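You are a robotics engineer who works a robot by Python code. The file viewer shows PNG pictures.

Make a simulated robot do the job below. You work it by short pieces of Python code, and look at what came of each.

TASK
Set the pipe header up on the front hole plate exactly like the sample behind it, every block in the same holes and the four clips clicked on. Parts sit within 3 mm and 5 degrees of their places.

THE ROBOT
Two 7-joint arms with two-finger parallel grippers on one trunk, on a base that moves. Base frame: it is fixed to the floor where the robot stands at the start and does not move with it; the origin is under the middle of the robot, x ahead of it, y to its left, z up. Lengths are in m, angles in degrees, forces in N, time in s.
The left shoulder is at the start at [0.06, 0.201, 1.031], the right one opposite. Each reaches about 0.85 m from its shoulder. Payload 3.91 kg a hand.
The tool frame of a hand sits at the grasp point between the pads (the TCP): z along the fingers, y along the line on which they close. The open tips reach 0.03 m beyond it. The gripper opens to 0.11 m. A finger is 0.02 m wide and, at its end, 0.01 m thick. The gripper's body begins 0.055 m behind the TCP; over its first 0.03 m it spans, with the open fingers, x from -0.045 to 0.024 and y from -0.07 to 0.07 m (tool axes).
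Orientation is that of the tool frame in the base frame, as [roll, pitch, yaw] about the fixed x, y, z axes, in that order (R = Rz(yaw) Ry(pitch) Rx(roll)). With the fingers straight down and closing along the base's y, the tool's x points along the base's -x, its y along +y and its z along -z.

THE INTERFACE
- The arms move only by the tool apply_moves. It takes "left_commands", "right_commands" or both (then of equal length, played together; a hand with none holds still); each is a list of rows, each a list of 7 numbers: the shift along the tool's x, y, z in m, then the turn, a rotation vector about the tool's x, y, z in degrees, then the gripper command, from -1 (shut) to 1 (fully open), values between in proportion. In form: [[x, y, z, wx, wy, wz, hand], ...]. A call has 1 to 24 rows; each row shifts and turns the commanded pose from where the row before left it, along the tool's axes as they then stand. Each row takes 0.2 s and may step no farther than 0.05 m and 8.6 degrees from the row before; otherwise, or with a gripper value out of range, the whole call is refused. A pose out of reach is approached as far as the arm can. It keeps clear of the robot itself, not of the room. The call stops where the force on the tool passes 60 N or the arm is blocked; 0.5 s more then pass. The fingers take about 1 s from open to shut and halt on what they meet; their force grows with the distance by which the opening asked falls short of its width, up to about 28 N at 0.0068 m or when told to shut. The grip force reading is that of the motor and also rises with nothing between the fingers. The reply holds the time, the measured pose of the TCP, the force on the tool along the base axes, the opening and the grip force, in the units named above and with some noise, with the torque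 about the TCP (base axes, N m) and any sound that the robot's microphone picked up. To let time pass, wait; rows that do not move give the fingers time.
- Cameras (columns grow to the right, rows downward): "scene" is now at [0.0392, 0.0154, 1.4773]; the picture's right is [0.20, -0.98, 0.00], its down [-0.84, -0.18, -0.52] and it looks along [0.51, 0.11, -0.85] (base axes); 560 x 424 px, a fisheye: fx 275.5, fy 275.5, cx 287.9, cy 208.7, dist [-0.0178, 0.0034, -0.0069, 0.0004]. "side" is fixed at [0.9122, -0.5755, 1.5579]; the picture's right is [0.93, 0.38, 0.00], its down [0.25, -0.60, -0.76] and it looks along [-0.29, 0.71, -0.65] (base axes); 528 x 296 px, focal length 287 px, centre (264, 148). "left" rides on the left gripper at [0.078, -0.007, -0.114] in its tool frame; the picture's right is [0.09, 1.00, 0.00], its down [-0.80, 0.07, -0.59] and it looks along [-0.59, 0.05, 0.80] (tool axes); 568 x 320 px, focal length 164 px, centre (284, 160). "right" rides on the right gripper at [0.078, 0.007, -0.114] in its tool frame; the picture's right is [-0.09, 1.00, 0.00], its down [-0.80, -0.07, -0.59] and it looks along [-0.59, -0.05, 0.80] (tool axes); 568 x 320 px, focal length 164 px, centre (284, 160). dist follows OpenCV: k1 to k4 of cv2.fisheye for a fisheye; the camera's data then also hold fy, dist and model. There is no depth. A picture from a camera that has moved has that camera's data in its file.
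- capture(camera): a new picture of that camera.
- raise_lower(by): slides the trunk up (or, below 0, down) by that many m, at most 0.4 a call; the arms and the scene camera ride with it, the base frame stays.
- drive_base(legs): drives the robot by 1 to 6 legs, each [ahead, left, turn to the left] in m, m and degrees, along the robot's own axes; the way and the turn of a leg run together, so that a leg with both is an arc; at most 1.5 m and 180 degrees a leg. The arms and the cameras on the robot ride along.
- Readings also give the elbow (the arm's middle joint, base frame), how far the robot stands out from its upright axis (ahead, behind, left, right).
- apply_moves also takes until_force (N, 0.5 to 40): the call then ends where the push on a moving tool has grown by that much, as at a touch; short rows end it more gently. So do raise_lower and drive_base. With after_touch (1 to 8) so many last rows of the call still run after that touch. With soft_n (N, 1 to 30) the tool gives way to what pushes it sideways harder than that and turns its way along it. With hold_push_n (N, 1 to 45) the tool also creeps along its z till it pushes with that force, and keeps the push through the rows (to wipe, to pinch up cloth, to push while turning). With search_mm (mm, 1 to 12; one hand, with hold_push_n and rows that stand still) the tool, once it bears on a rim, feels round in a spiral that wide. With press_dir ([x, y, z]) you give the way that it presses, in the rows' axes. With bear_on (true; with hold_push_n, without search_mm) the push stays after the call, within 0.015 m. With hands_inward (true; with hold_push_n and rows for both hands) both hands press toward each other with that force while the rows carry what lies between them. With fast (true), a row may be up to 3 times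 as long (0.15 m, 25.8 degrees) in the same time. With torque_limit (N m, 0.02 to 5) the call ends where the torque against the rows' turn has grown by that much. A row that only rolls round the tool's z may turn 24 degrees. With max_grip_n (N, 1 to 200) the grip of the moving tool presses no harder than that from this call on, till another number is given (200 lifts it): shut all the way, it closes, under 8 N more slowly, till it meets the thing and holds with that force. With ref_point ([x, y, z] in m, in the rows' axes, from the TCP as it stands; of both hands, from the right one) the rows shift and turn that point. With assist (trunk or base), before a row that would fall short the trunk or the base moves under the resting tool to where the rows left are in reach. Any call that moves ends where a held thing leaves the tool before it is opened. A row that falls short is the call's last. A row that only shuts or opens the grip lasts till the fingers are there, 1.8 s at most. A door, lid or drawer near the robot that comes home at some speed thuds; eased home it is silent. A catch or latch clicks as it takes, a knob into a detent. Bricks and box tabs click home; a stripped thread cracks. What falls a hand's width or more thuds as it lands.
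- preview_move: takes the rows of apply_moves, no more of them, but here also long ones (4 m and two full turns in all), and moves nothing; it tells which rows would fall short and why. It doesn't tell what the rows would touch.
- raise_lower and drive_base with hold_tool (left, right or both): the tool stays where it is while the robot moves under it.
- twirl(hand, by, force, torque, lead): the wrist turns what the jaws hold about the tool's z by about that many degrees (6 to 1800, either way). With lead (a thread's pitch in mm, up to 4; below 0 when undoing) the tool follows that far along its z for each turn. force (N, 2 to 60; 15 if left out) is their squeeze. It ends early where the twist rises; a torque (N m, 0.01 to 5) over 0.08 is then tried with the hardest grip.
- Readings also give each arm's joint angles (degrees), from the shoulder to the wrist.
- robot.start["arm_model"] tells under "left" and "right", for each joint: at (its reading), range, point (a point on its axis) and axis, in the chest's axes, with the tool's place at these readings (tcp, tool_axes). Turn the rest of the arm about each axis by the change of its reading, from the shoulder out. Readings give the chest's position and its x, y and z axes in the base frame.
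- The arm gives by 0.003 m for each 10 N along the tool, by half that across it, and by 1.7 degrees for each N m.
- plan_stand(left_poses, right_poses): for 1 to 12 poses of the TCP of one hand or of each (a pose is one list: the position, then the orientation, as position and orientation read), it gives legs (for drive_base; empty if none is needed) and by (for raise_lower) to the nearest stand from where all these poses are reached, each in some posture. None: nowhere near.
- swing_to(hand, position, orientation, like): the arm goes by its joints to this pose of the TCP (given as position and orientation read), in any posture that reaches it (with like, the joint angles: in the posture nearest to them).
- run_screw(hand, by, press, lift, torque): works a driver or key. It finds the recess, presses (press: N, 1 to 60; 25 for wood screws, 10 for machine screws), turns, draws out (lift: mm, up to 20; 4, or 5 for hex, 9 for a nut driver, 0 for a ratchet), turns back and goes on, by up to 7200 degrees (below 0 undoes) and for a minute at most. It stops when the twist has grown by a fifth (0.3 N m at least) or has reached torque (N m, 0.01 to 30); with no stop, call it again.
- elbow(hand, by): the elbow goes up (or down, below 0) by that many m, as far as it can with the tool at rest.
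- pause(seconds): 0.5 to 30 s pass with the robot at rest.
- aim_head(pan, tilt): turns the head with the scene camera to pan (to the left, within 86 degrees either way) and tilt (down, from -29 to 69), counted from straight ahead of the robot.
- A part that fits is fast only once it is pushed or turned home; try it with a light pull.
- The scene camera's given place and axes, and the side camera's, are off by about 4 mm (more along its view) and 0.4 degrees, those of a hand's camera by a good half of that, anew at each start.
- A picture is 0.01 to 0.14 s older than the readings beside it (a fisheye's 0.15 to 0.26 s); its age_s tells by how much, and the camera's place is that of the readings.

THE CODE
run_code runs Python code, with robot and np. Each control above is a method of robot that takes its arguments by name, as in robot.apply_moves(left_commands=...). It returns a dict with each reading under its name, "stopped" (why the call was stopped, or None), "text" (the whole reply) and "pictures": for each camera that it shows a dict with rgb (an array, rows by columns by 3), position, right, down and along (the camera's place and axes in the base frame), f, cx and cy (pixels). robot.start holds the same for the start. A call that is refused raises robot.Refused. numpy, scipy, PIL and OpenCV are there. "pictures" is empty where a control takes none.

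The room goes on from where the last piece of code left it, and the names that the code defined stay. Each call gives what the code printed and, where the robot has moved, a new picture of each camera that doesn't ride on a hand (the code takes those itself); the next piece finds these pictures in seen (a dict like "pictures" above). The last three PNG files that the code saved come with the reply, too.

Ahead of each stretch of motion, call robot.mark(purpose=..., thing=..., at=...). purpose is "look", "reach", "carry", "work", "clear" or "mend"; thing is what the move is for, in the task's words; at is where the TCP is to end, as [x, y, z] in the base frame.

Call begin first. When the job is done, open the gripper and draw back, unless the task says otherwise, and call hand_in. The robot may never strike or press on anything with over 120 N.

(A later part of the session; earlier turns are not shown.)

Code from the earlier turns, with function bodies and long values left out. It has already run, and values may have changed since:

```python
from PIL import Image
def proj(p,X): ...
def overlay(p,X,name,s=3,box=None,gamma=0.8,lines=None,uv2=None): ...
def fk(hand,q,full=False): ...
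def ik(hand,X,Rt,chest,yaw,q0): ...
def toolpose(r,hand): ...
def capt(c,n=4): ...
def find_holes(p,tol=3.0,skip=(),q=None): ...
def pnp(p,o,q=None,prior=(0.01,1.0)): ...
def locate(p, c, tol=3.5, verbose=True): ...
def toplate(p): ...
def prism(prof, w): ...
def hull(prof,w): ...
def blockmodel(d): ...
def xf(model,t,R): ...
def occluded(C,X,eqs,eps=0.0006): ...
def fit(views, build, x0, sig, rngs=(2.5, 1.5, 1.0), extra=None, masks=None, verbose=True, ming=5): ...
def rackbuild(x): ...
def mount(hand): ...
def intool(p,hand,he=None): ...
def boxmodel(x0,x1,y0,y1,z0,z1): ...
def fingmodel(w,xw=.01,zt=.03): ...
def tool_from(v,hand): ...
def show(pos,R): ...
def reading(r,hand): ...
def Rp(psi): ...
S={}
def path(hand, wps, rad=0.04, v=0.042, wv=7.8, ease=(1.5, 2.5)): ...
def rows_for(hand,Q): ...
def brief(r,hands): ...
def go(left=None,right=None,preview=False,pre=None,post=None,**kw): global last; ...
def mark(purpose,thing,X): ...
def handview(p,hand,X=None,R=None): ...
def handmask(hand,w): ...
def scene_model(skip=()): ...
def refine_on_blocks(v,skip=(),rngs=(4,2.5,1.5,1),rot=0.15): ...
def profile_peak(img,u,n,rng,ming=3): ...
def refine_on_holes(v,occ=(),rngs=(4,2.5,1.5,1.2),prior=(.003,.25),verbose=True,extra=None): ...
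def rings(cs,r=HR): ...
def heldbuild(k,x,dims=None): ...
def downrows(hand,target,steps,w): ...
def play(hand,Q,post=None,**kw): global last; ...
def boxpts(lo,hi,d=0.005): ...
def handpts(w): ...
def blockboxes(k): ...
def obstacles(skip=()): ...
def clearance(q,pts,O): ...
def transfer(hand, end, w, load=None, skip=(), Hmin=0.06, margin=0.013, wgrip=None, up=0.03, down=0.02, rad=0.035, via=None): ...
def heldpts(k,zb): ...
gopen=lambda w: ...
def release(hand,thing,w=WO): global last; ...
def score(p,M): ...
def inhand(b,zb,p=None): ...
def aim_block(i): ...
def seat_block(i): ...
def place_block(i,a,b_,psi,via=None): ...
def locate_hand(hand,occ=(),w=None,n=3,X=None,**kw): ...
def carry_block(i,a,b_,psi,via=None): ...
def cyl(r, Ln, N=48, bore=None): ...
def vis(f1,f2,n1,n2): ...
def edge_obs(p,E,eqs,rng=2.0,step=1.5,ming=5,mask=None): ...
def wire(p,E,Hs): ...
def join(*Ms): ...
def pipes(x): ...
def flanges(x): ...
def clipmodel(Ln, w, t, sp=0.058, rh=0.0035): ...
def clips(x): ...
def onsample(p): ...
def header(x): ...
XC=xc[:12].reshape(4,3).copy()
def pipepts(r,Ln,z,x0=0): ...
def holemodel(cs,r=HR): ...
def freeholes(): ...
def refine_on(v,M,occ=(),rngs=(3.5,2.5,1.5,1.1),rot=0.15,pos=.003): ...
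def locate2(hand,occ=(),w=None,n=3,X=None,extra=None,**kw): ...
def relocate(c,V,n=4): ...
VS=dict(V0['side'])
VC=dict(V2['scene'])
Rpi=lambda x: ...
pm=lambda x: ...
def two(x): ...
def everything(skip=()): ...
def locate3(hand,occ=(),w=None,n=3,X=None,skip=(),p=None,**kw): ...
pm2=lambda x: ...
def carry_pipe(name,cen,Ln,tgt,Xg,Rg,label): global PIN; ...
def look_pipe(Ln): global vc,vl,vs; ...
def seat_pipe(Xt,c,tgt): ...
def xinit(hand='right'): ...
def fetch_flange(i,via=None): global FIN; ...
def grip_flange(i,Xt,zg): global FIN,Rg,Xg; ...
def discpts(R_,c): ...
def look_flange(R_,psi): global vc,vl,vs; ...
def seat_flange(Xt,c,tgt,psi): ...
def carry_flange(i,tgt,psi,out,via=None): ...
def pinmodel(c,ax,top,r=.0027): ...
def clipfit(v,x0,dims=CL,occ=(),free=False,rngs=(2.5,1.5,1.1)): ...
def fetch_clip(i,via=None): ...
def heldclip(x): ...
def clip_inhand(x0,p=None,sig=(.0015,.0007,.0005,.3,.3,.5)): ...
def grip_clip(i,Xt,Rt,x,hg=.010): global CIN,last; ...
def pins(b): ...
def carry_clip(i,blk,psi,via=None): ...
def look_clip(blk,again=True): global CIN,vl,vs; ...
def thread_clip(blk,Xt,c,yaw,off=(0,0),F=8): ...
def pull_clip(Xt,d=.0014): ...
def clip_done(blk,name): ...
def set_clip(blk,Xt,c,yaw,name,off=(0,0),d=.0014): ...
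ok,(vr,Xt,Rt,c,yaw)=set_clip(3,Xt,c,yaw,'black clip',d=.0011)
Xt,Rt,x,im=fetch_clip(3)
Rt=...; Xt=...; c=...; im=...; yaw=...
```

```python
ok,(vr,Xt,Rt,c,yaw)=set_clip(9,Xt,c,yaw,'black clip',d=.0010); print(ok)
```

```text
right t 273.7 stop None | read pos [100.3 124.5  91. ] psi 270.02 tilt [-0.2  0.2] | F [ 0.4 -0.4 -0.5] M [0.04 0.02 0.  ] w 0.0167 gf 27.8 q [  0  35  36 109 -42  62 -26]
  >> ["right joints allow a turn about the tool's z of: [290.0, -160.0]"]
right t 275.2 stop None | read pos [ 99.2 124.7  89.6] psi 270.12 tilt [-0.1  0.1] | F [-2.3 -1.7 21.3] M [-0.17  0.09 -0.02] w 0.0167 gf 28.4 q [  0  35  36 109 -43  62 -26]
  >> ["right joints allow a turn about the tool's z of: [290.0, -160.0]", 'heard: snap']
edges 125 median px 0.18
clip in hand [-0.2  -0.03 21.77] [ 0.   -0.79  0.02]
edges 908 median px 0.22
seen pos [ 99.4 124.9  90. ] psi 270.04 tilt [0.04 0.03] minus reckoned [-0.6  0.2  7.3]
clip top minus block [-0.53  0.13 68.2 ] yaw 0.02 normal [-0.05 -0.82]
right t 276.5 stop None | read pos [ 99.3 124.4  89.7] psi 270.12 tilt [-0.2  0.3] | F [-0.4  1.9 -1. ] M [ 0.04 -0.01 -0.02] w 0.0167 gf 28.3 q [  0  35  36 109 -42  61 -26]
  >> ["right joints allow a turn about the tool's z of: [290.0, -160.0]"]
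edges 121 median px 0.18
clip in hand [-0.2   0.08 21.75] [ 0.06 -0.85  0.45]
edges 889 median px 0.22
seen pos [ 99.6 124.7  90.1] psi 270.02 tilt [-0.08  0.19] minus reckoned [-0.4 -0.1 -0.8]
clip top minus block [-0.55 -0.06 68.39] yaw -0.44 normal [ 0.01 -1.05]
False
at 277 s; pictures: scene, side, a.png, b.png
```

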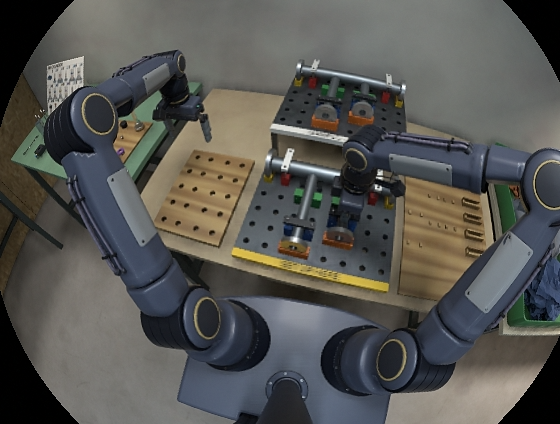

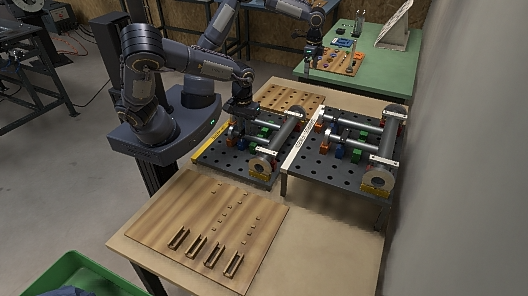

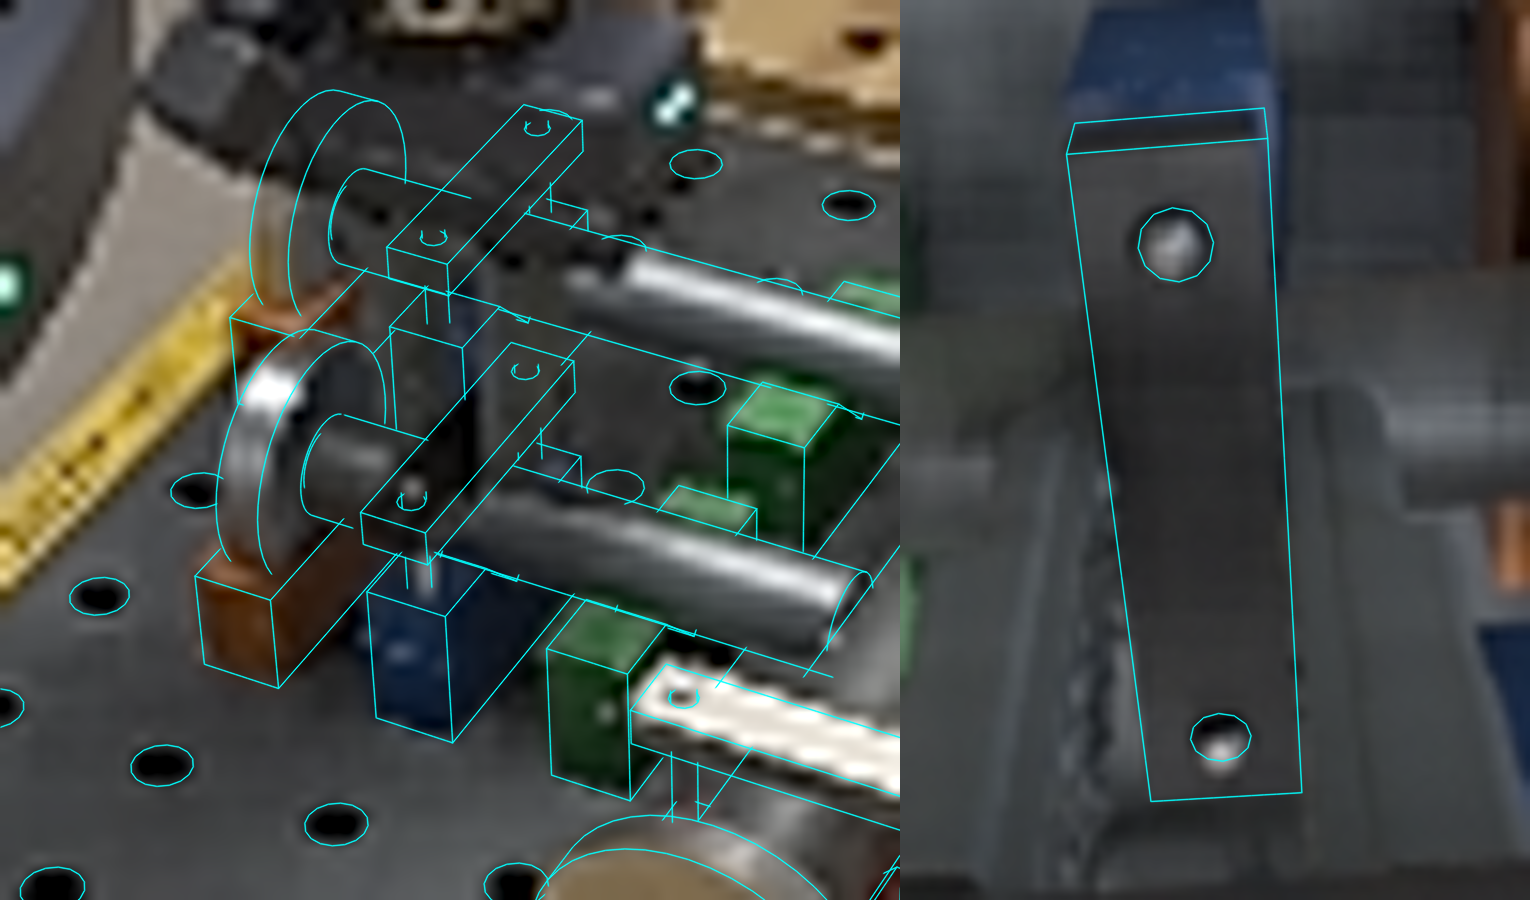

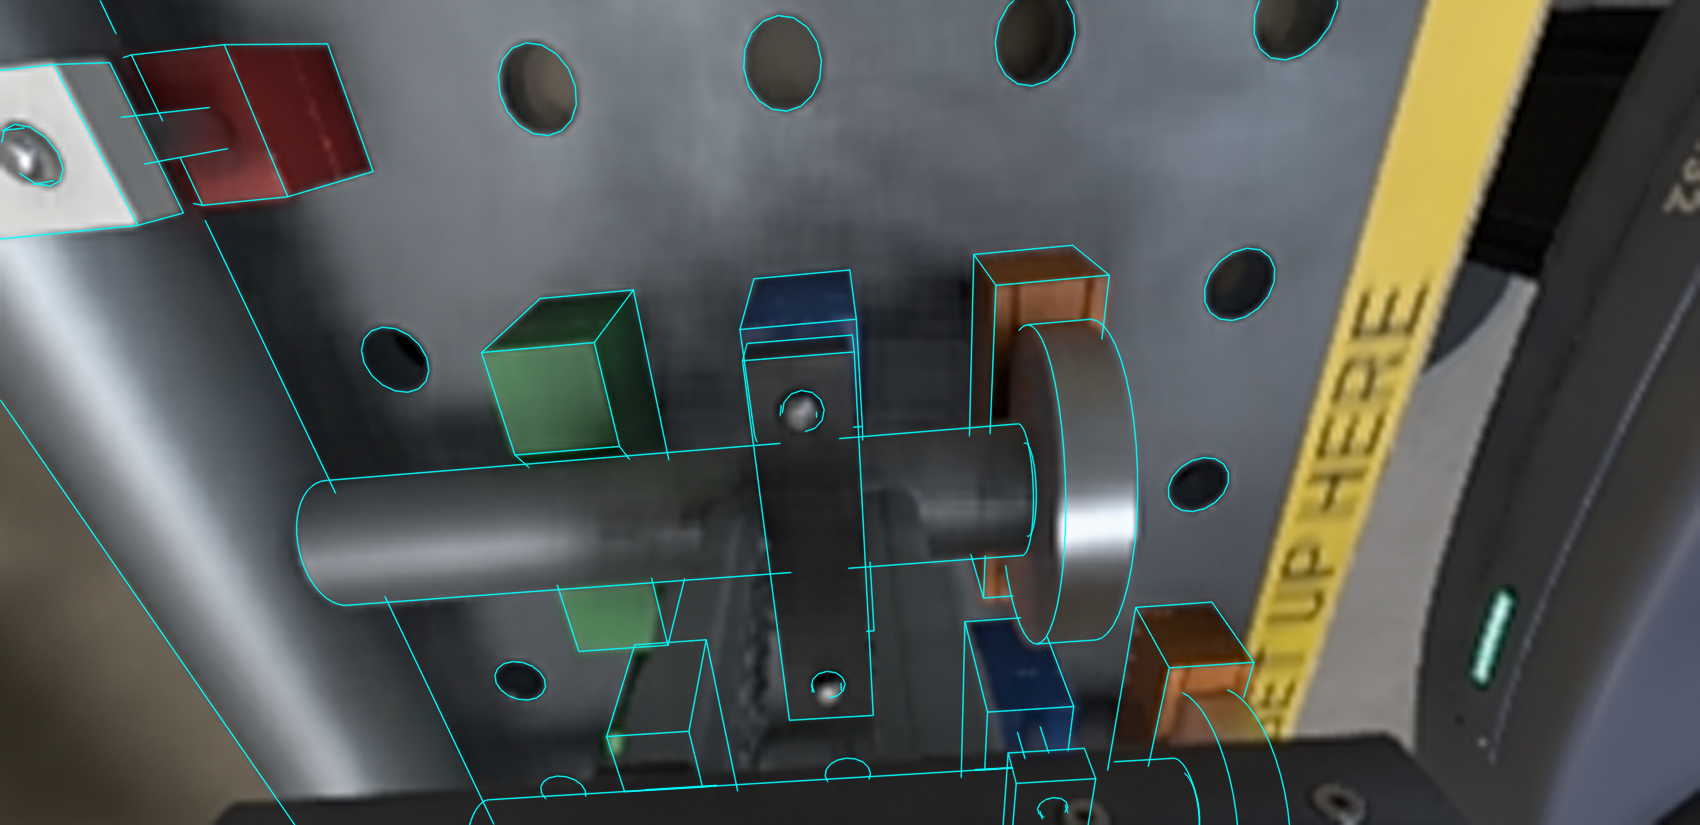

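```python
mark('work','black clip',(0.1,0.1248,0.092))
r=pull_clip(np.array([0.1,0.1248,0.0901]),d=.0019)
vr,Xt,Rt,c,yaw=look_clip(9)
print(r['right_ft_force'])
```

```text
right t 277.8 stop None | read pos [100.3 123.8  89.9] psi 270.02 tilt [0.1 0.4] | F [ 1.2  1.5 -4.2] M [ 0.14 -0.08  0.02] w 0.0167 gf 27.9 q [  0  35  36 109 -42  61 -26]
  >> ["right joints allow a turn about the tool's z of: [290.0, -160.0]"]
edges 117 median px 0.17
clip in hand [-0.2   0.14 21.72] [ 0.13 -0.81  0.65]
edges 897 median px 0.21
seen pos [ 99.2 124.2  90.4] psi 269.97 tilt [0.09 0.43] minus reckoned [-0.8 -0.6 -1.6]
clip top minus block [-0.87 -0.42 68.64] yaw -0.67 normal [-0.23 -1.24]
[1.3, 1.4, -4.2]
at 278 s; pictures: scene, side, a.png, b.png
```

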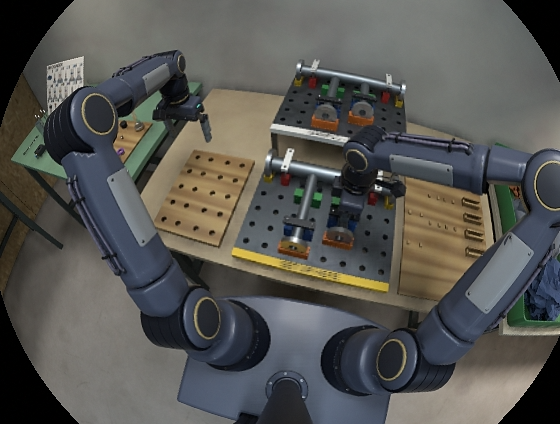

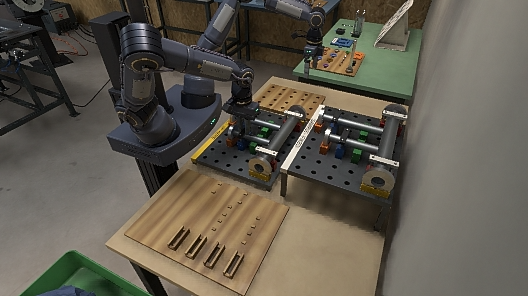

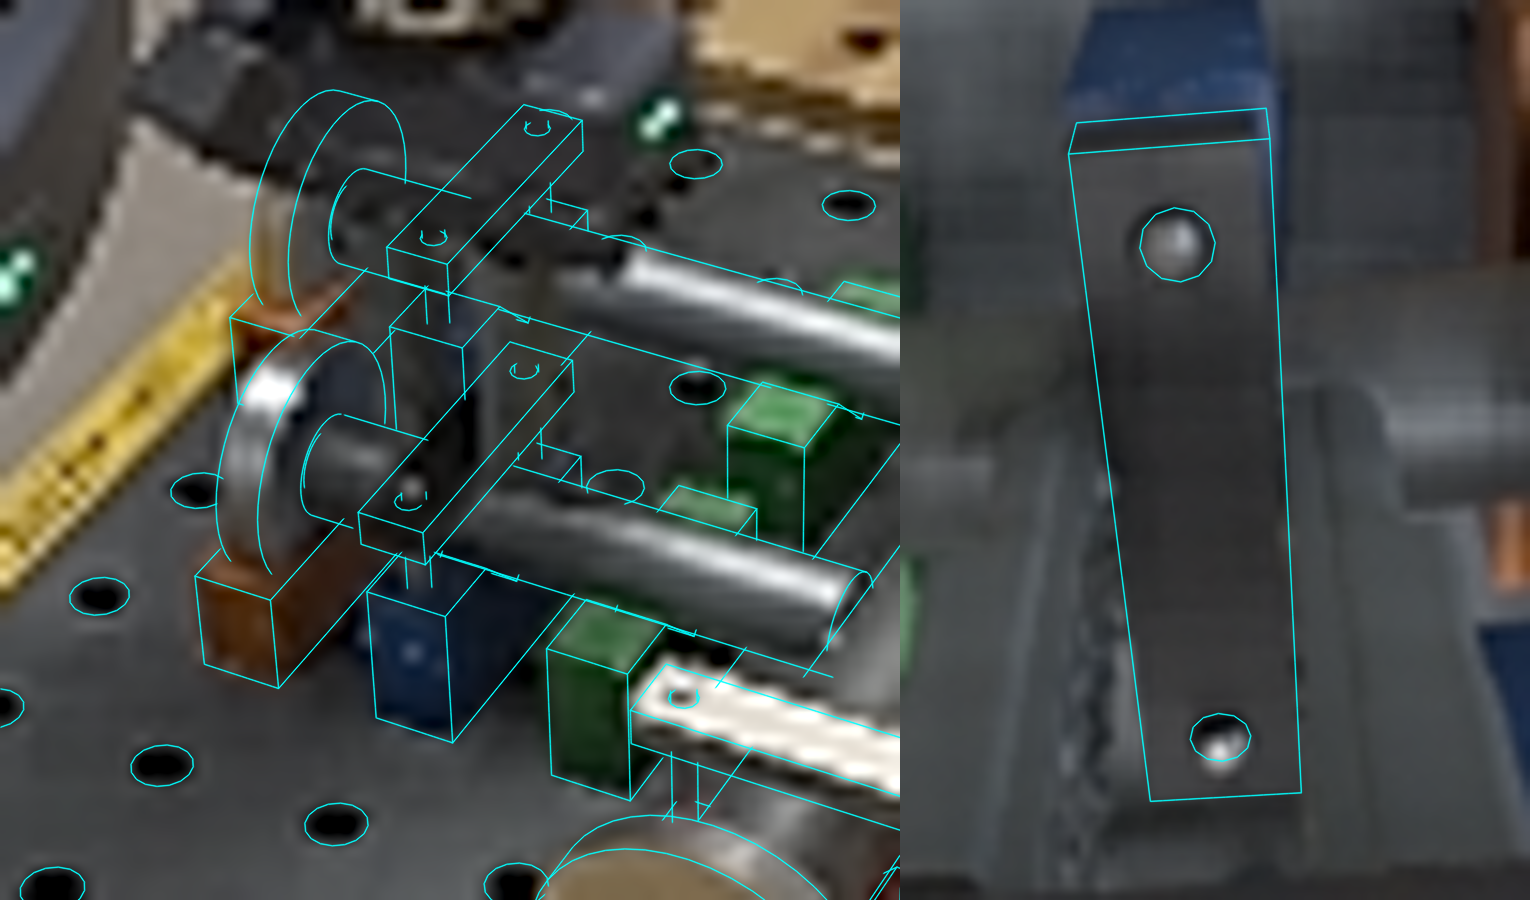

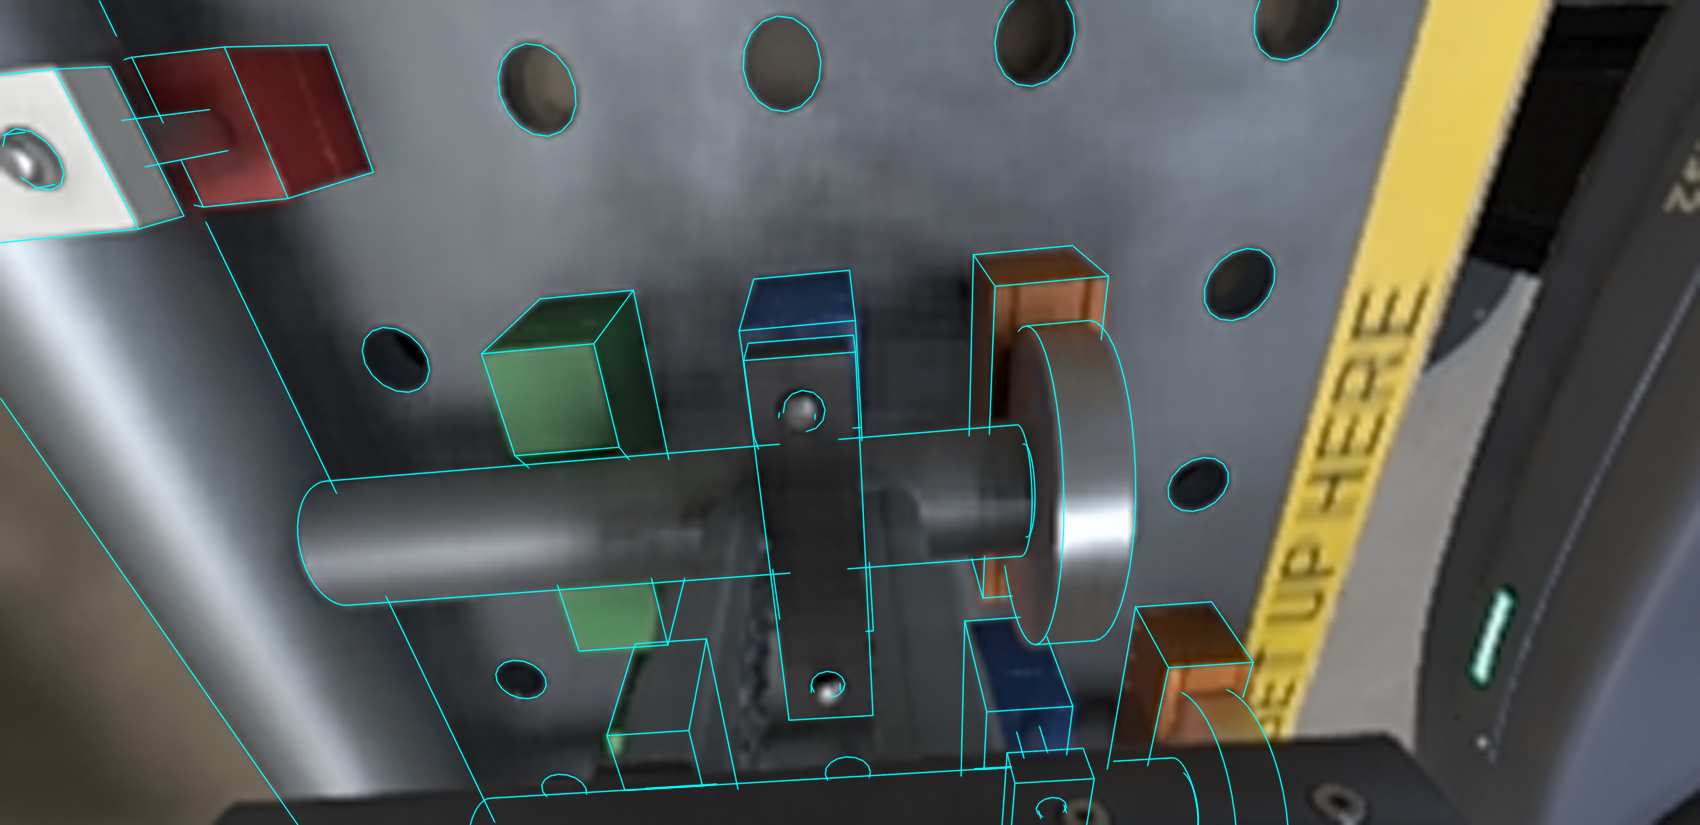

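```python
clip_done(9,'black clip')
mark('clear','black clip',(0.12,-0.2,0.2))
x0=S['right']['X']; ps=S['right']['psi']
go(right=[(x0[0],x0[1],0.16,ps,0.032,0.04),(0.12,-0.2,0.2,ps,0.11)])
```

```text
right t 282.4 stop None | read pos [ 120.7 -201.6  197.3] psi 269.92 tilt [0.  0.4] | F [ 0.1  0.2 -0.3] M [-0.03 -0.04  0.01] w 0.1081 gf 0.0 q [ 39   8  26  95 -23  74 -95]
  >> ["right joints allow a turn about the tool's z of: [270.0, -80.0]"]
at 282 s; pictures: scene, side
```

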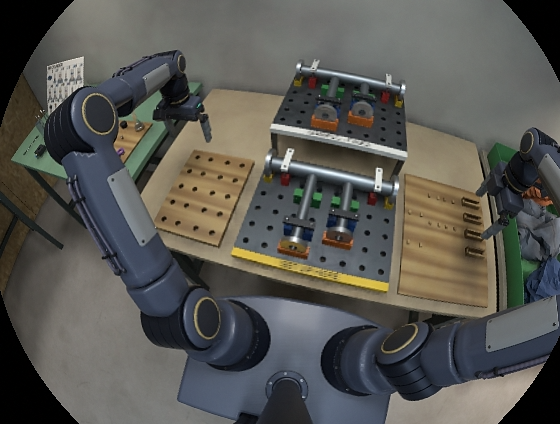

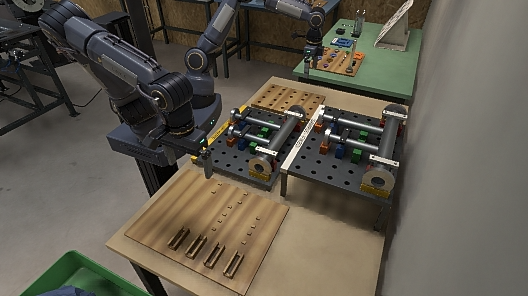

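```python
vs=relocate('side',VS); vc=relocate('scene',VC)
overlay(vs,None,'a.png',7,(190,90,420,205),lines=wire(vs,*everything()))
overlay(vc,None,'b.png',6,(225,135,415,295),lines=wire(vc,*everything()))
```

```text
at 282 s; pictures: a.png, b.png
```

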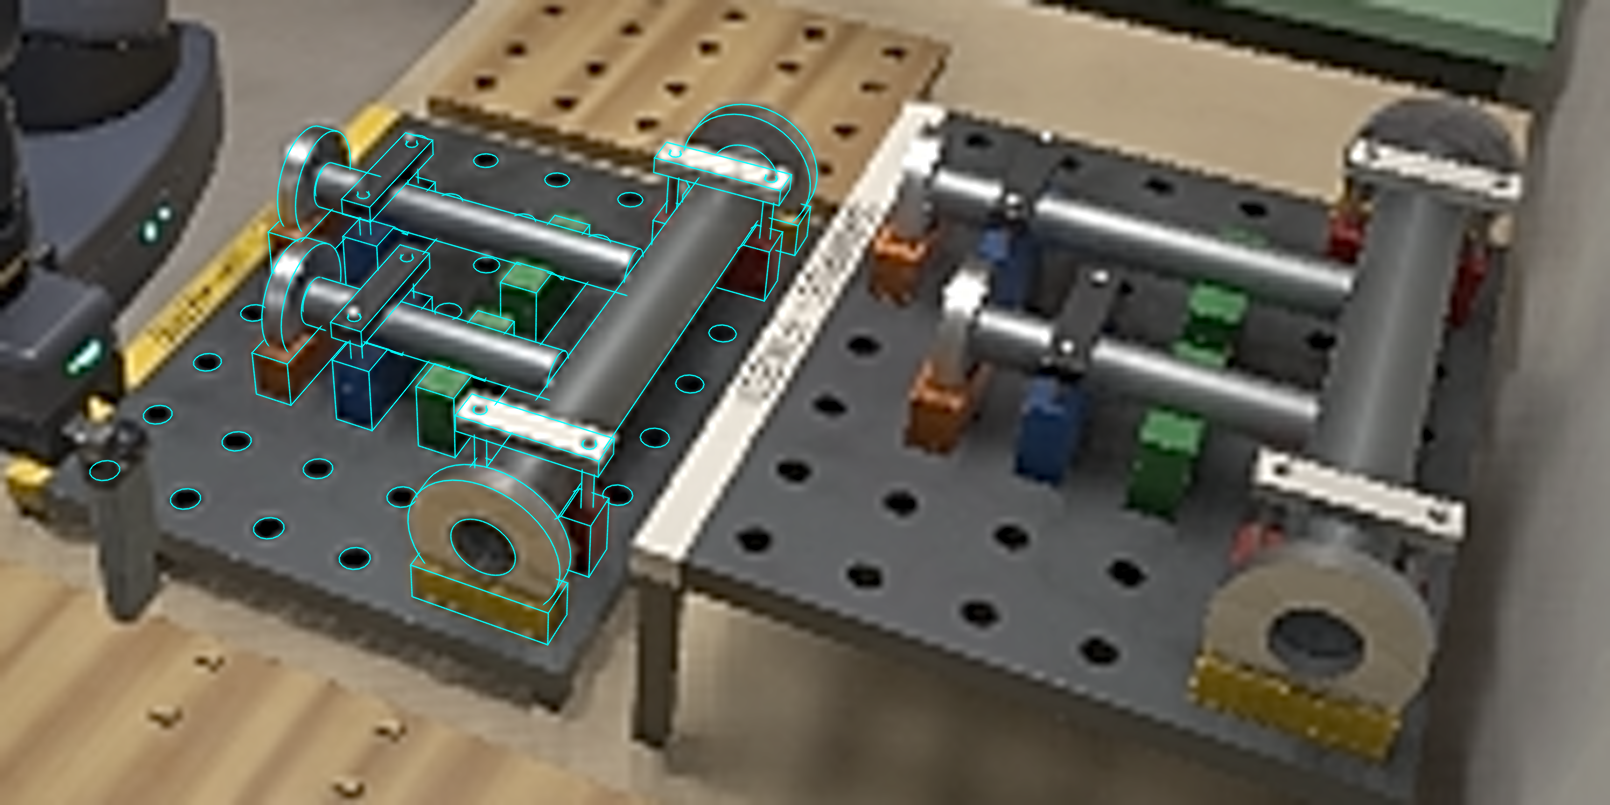

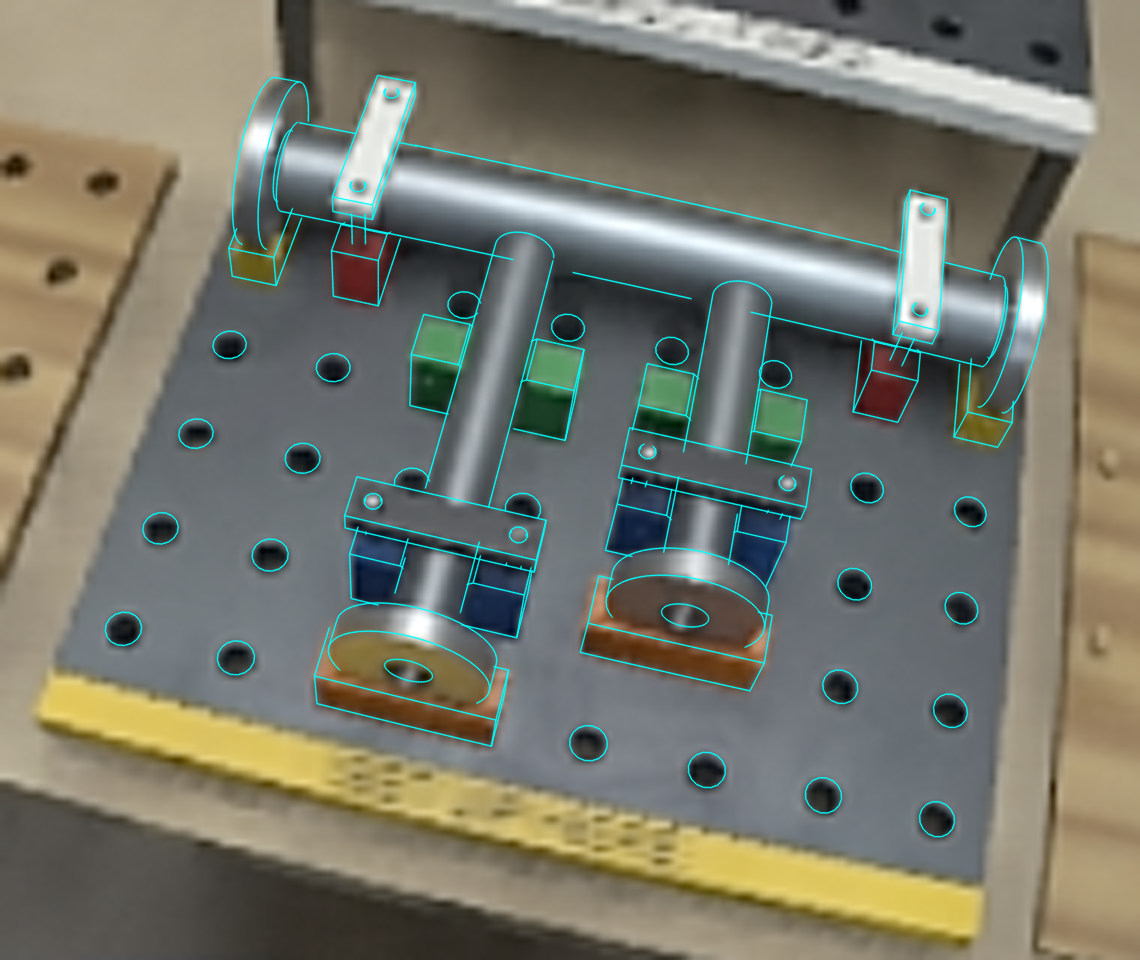

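```python
from scipy.optimize import least_squares
# sample holes read off the enlarged side picture (box origin 190,90, scale 7)
pts={(0,0):(755,541),(1,0):(864,576),(2,0):(979,613),(3,0):(1099,651),(0,1):(793,470),(1,1):(901,503),(2,1):(1011,537),(3,1):(1127,573),(0,2):(829,405),(0,3):(862,345),(0,7):(978,140),(1,7):(1069,162),(2,7):(1159,185),(3,7):(1253,209)}
P=np.array([[i*.05,j*.05,0] for i,j in pts]); UV=np.array([[(u+.5)/7-.5+190,(v+.5)/7-.5+90] for u,v in pts.values()])
res=least_squares(lambda t:(proj(vs,P+t)-UV).ravel(),[.35,0,.1]); print(res.x*1000, np.abs(res.fun).max())
t=res.x
E=everything()
Ms=xf(E,t,np.eye(3))
overlay(vs,None,'a.png',9,(270,95,420,205),lines=wire(vs,*Ms))
overlay(vc,None,'b.png',9,(262,50,418,168),lines=wire(vc,*Ms))
```

```text
[355.4896  -3.7549 103.1409] 0.3632579766619983
at 282 s; pictures: a.png, b.png
```

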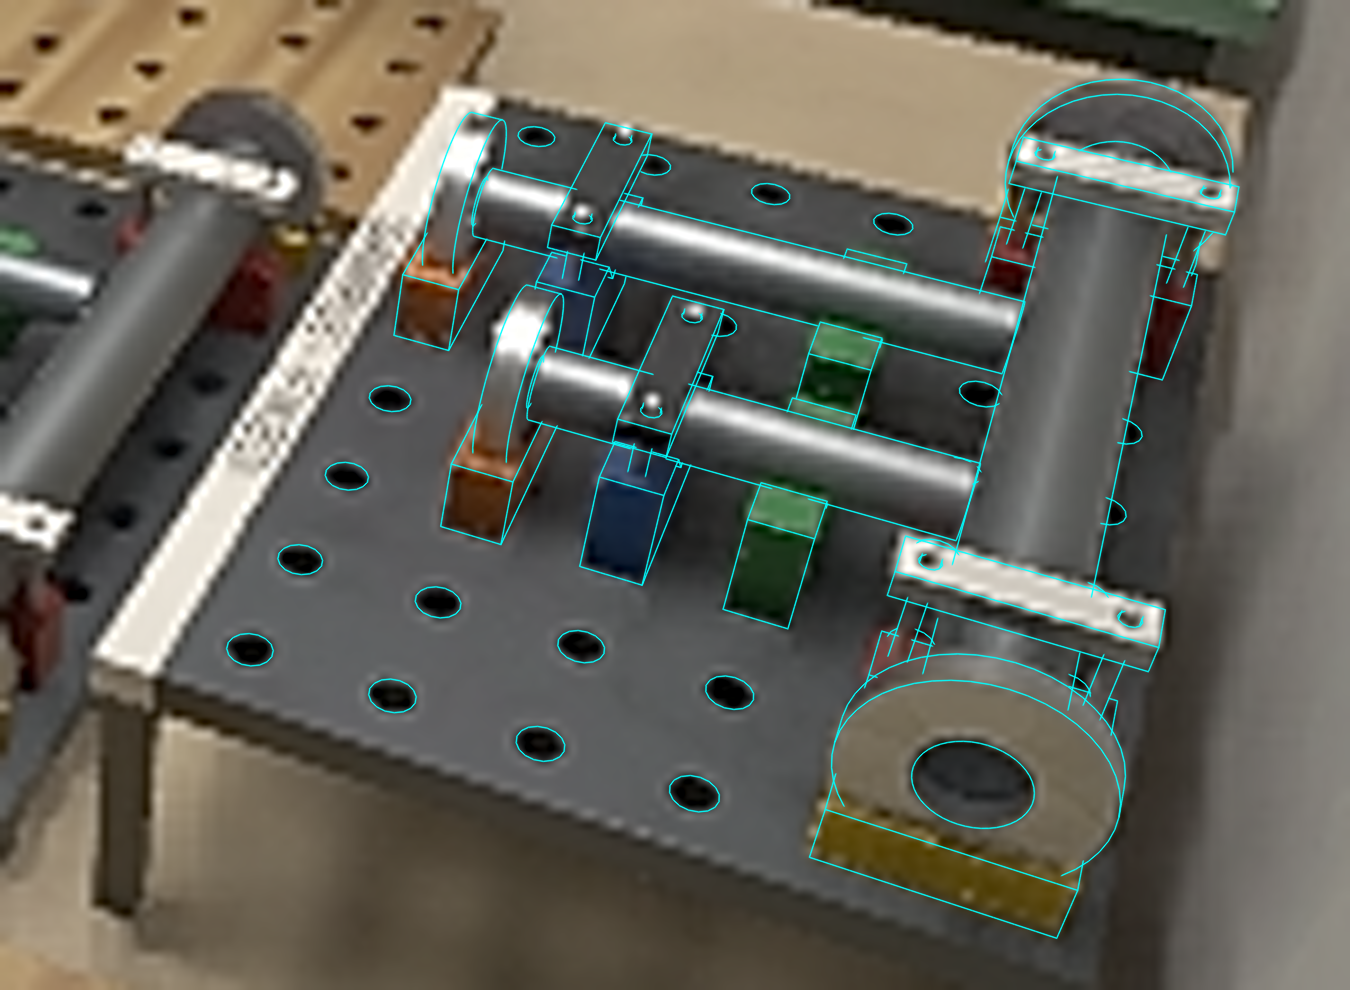

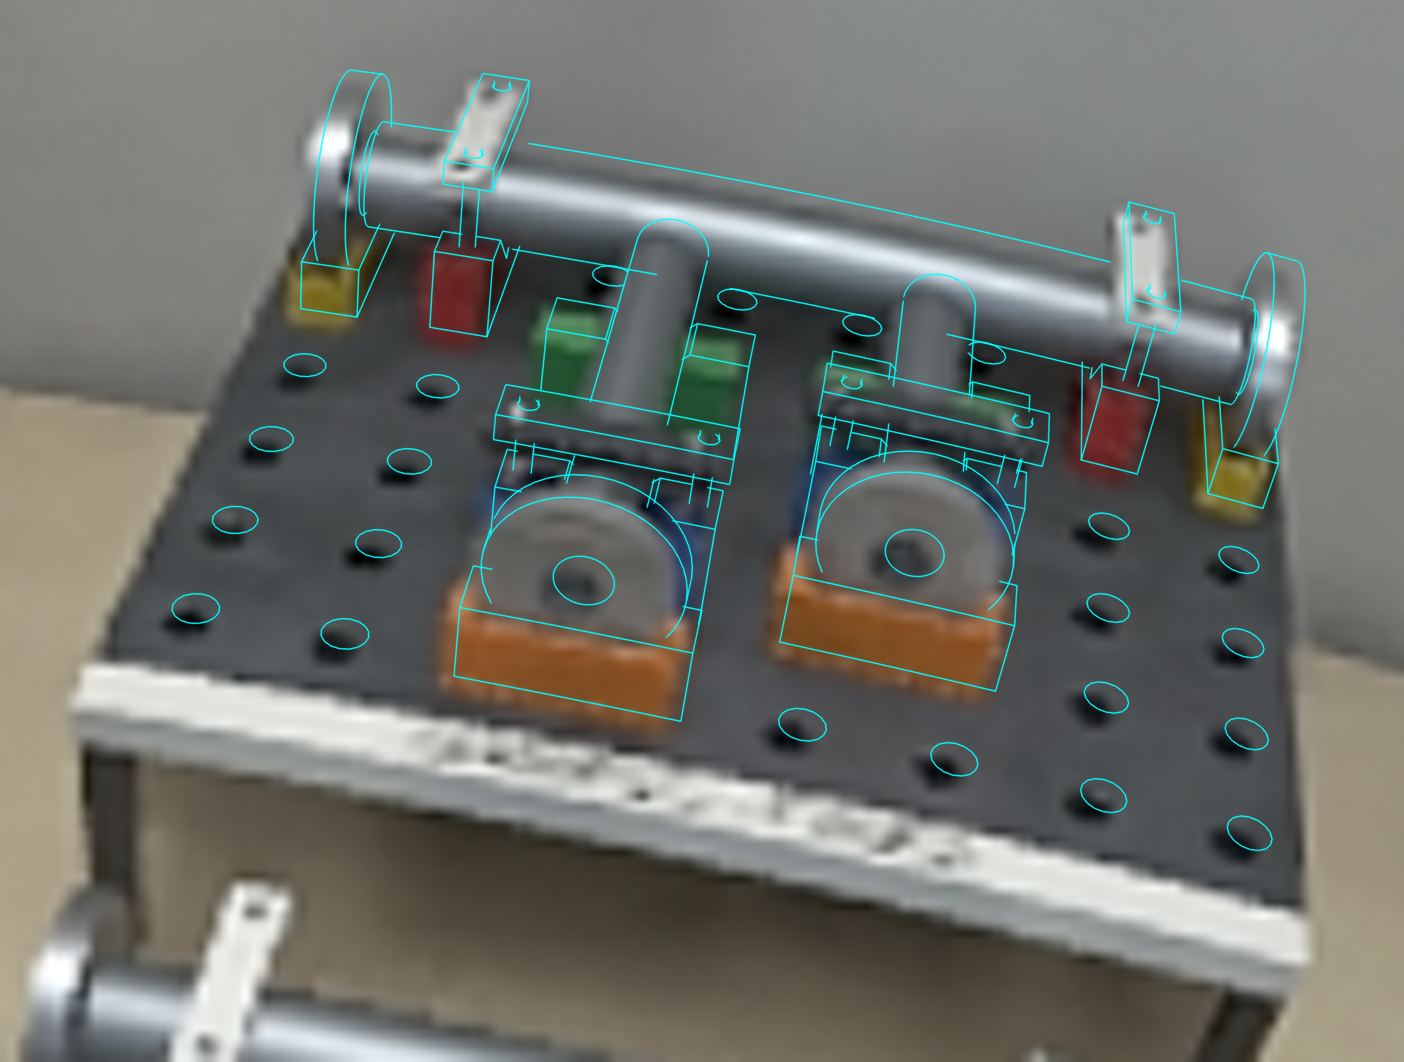

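Request:
hand_in()

```text
Handed in.
```

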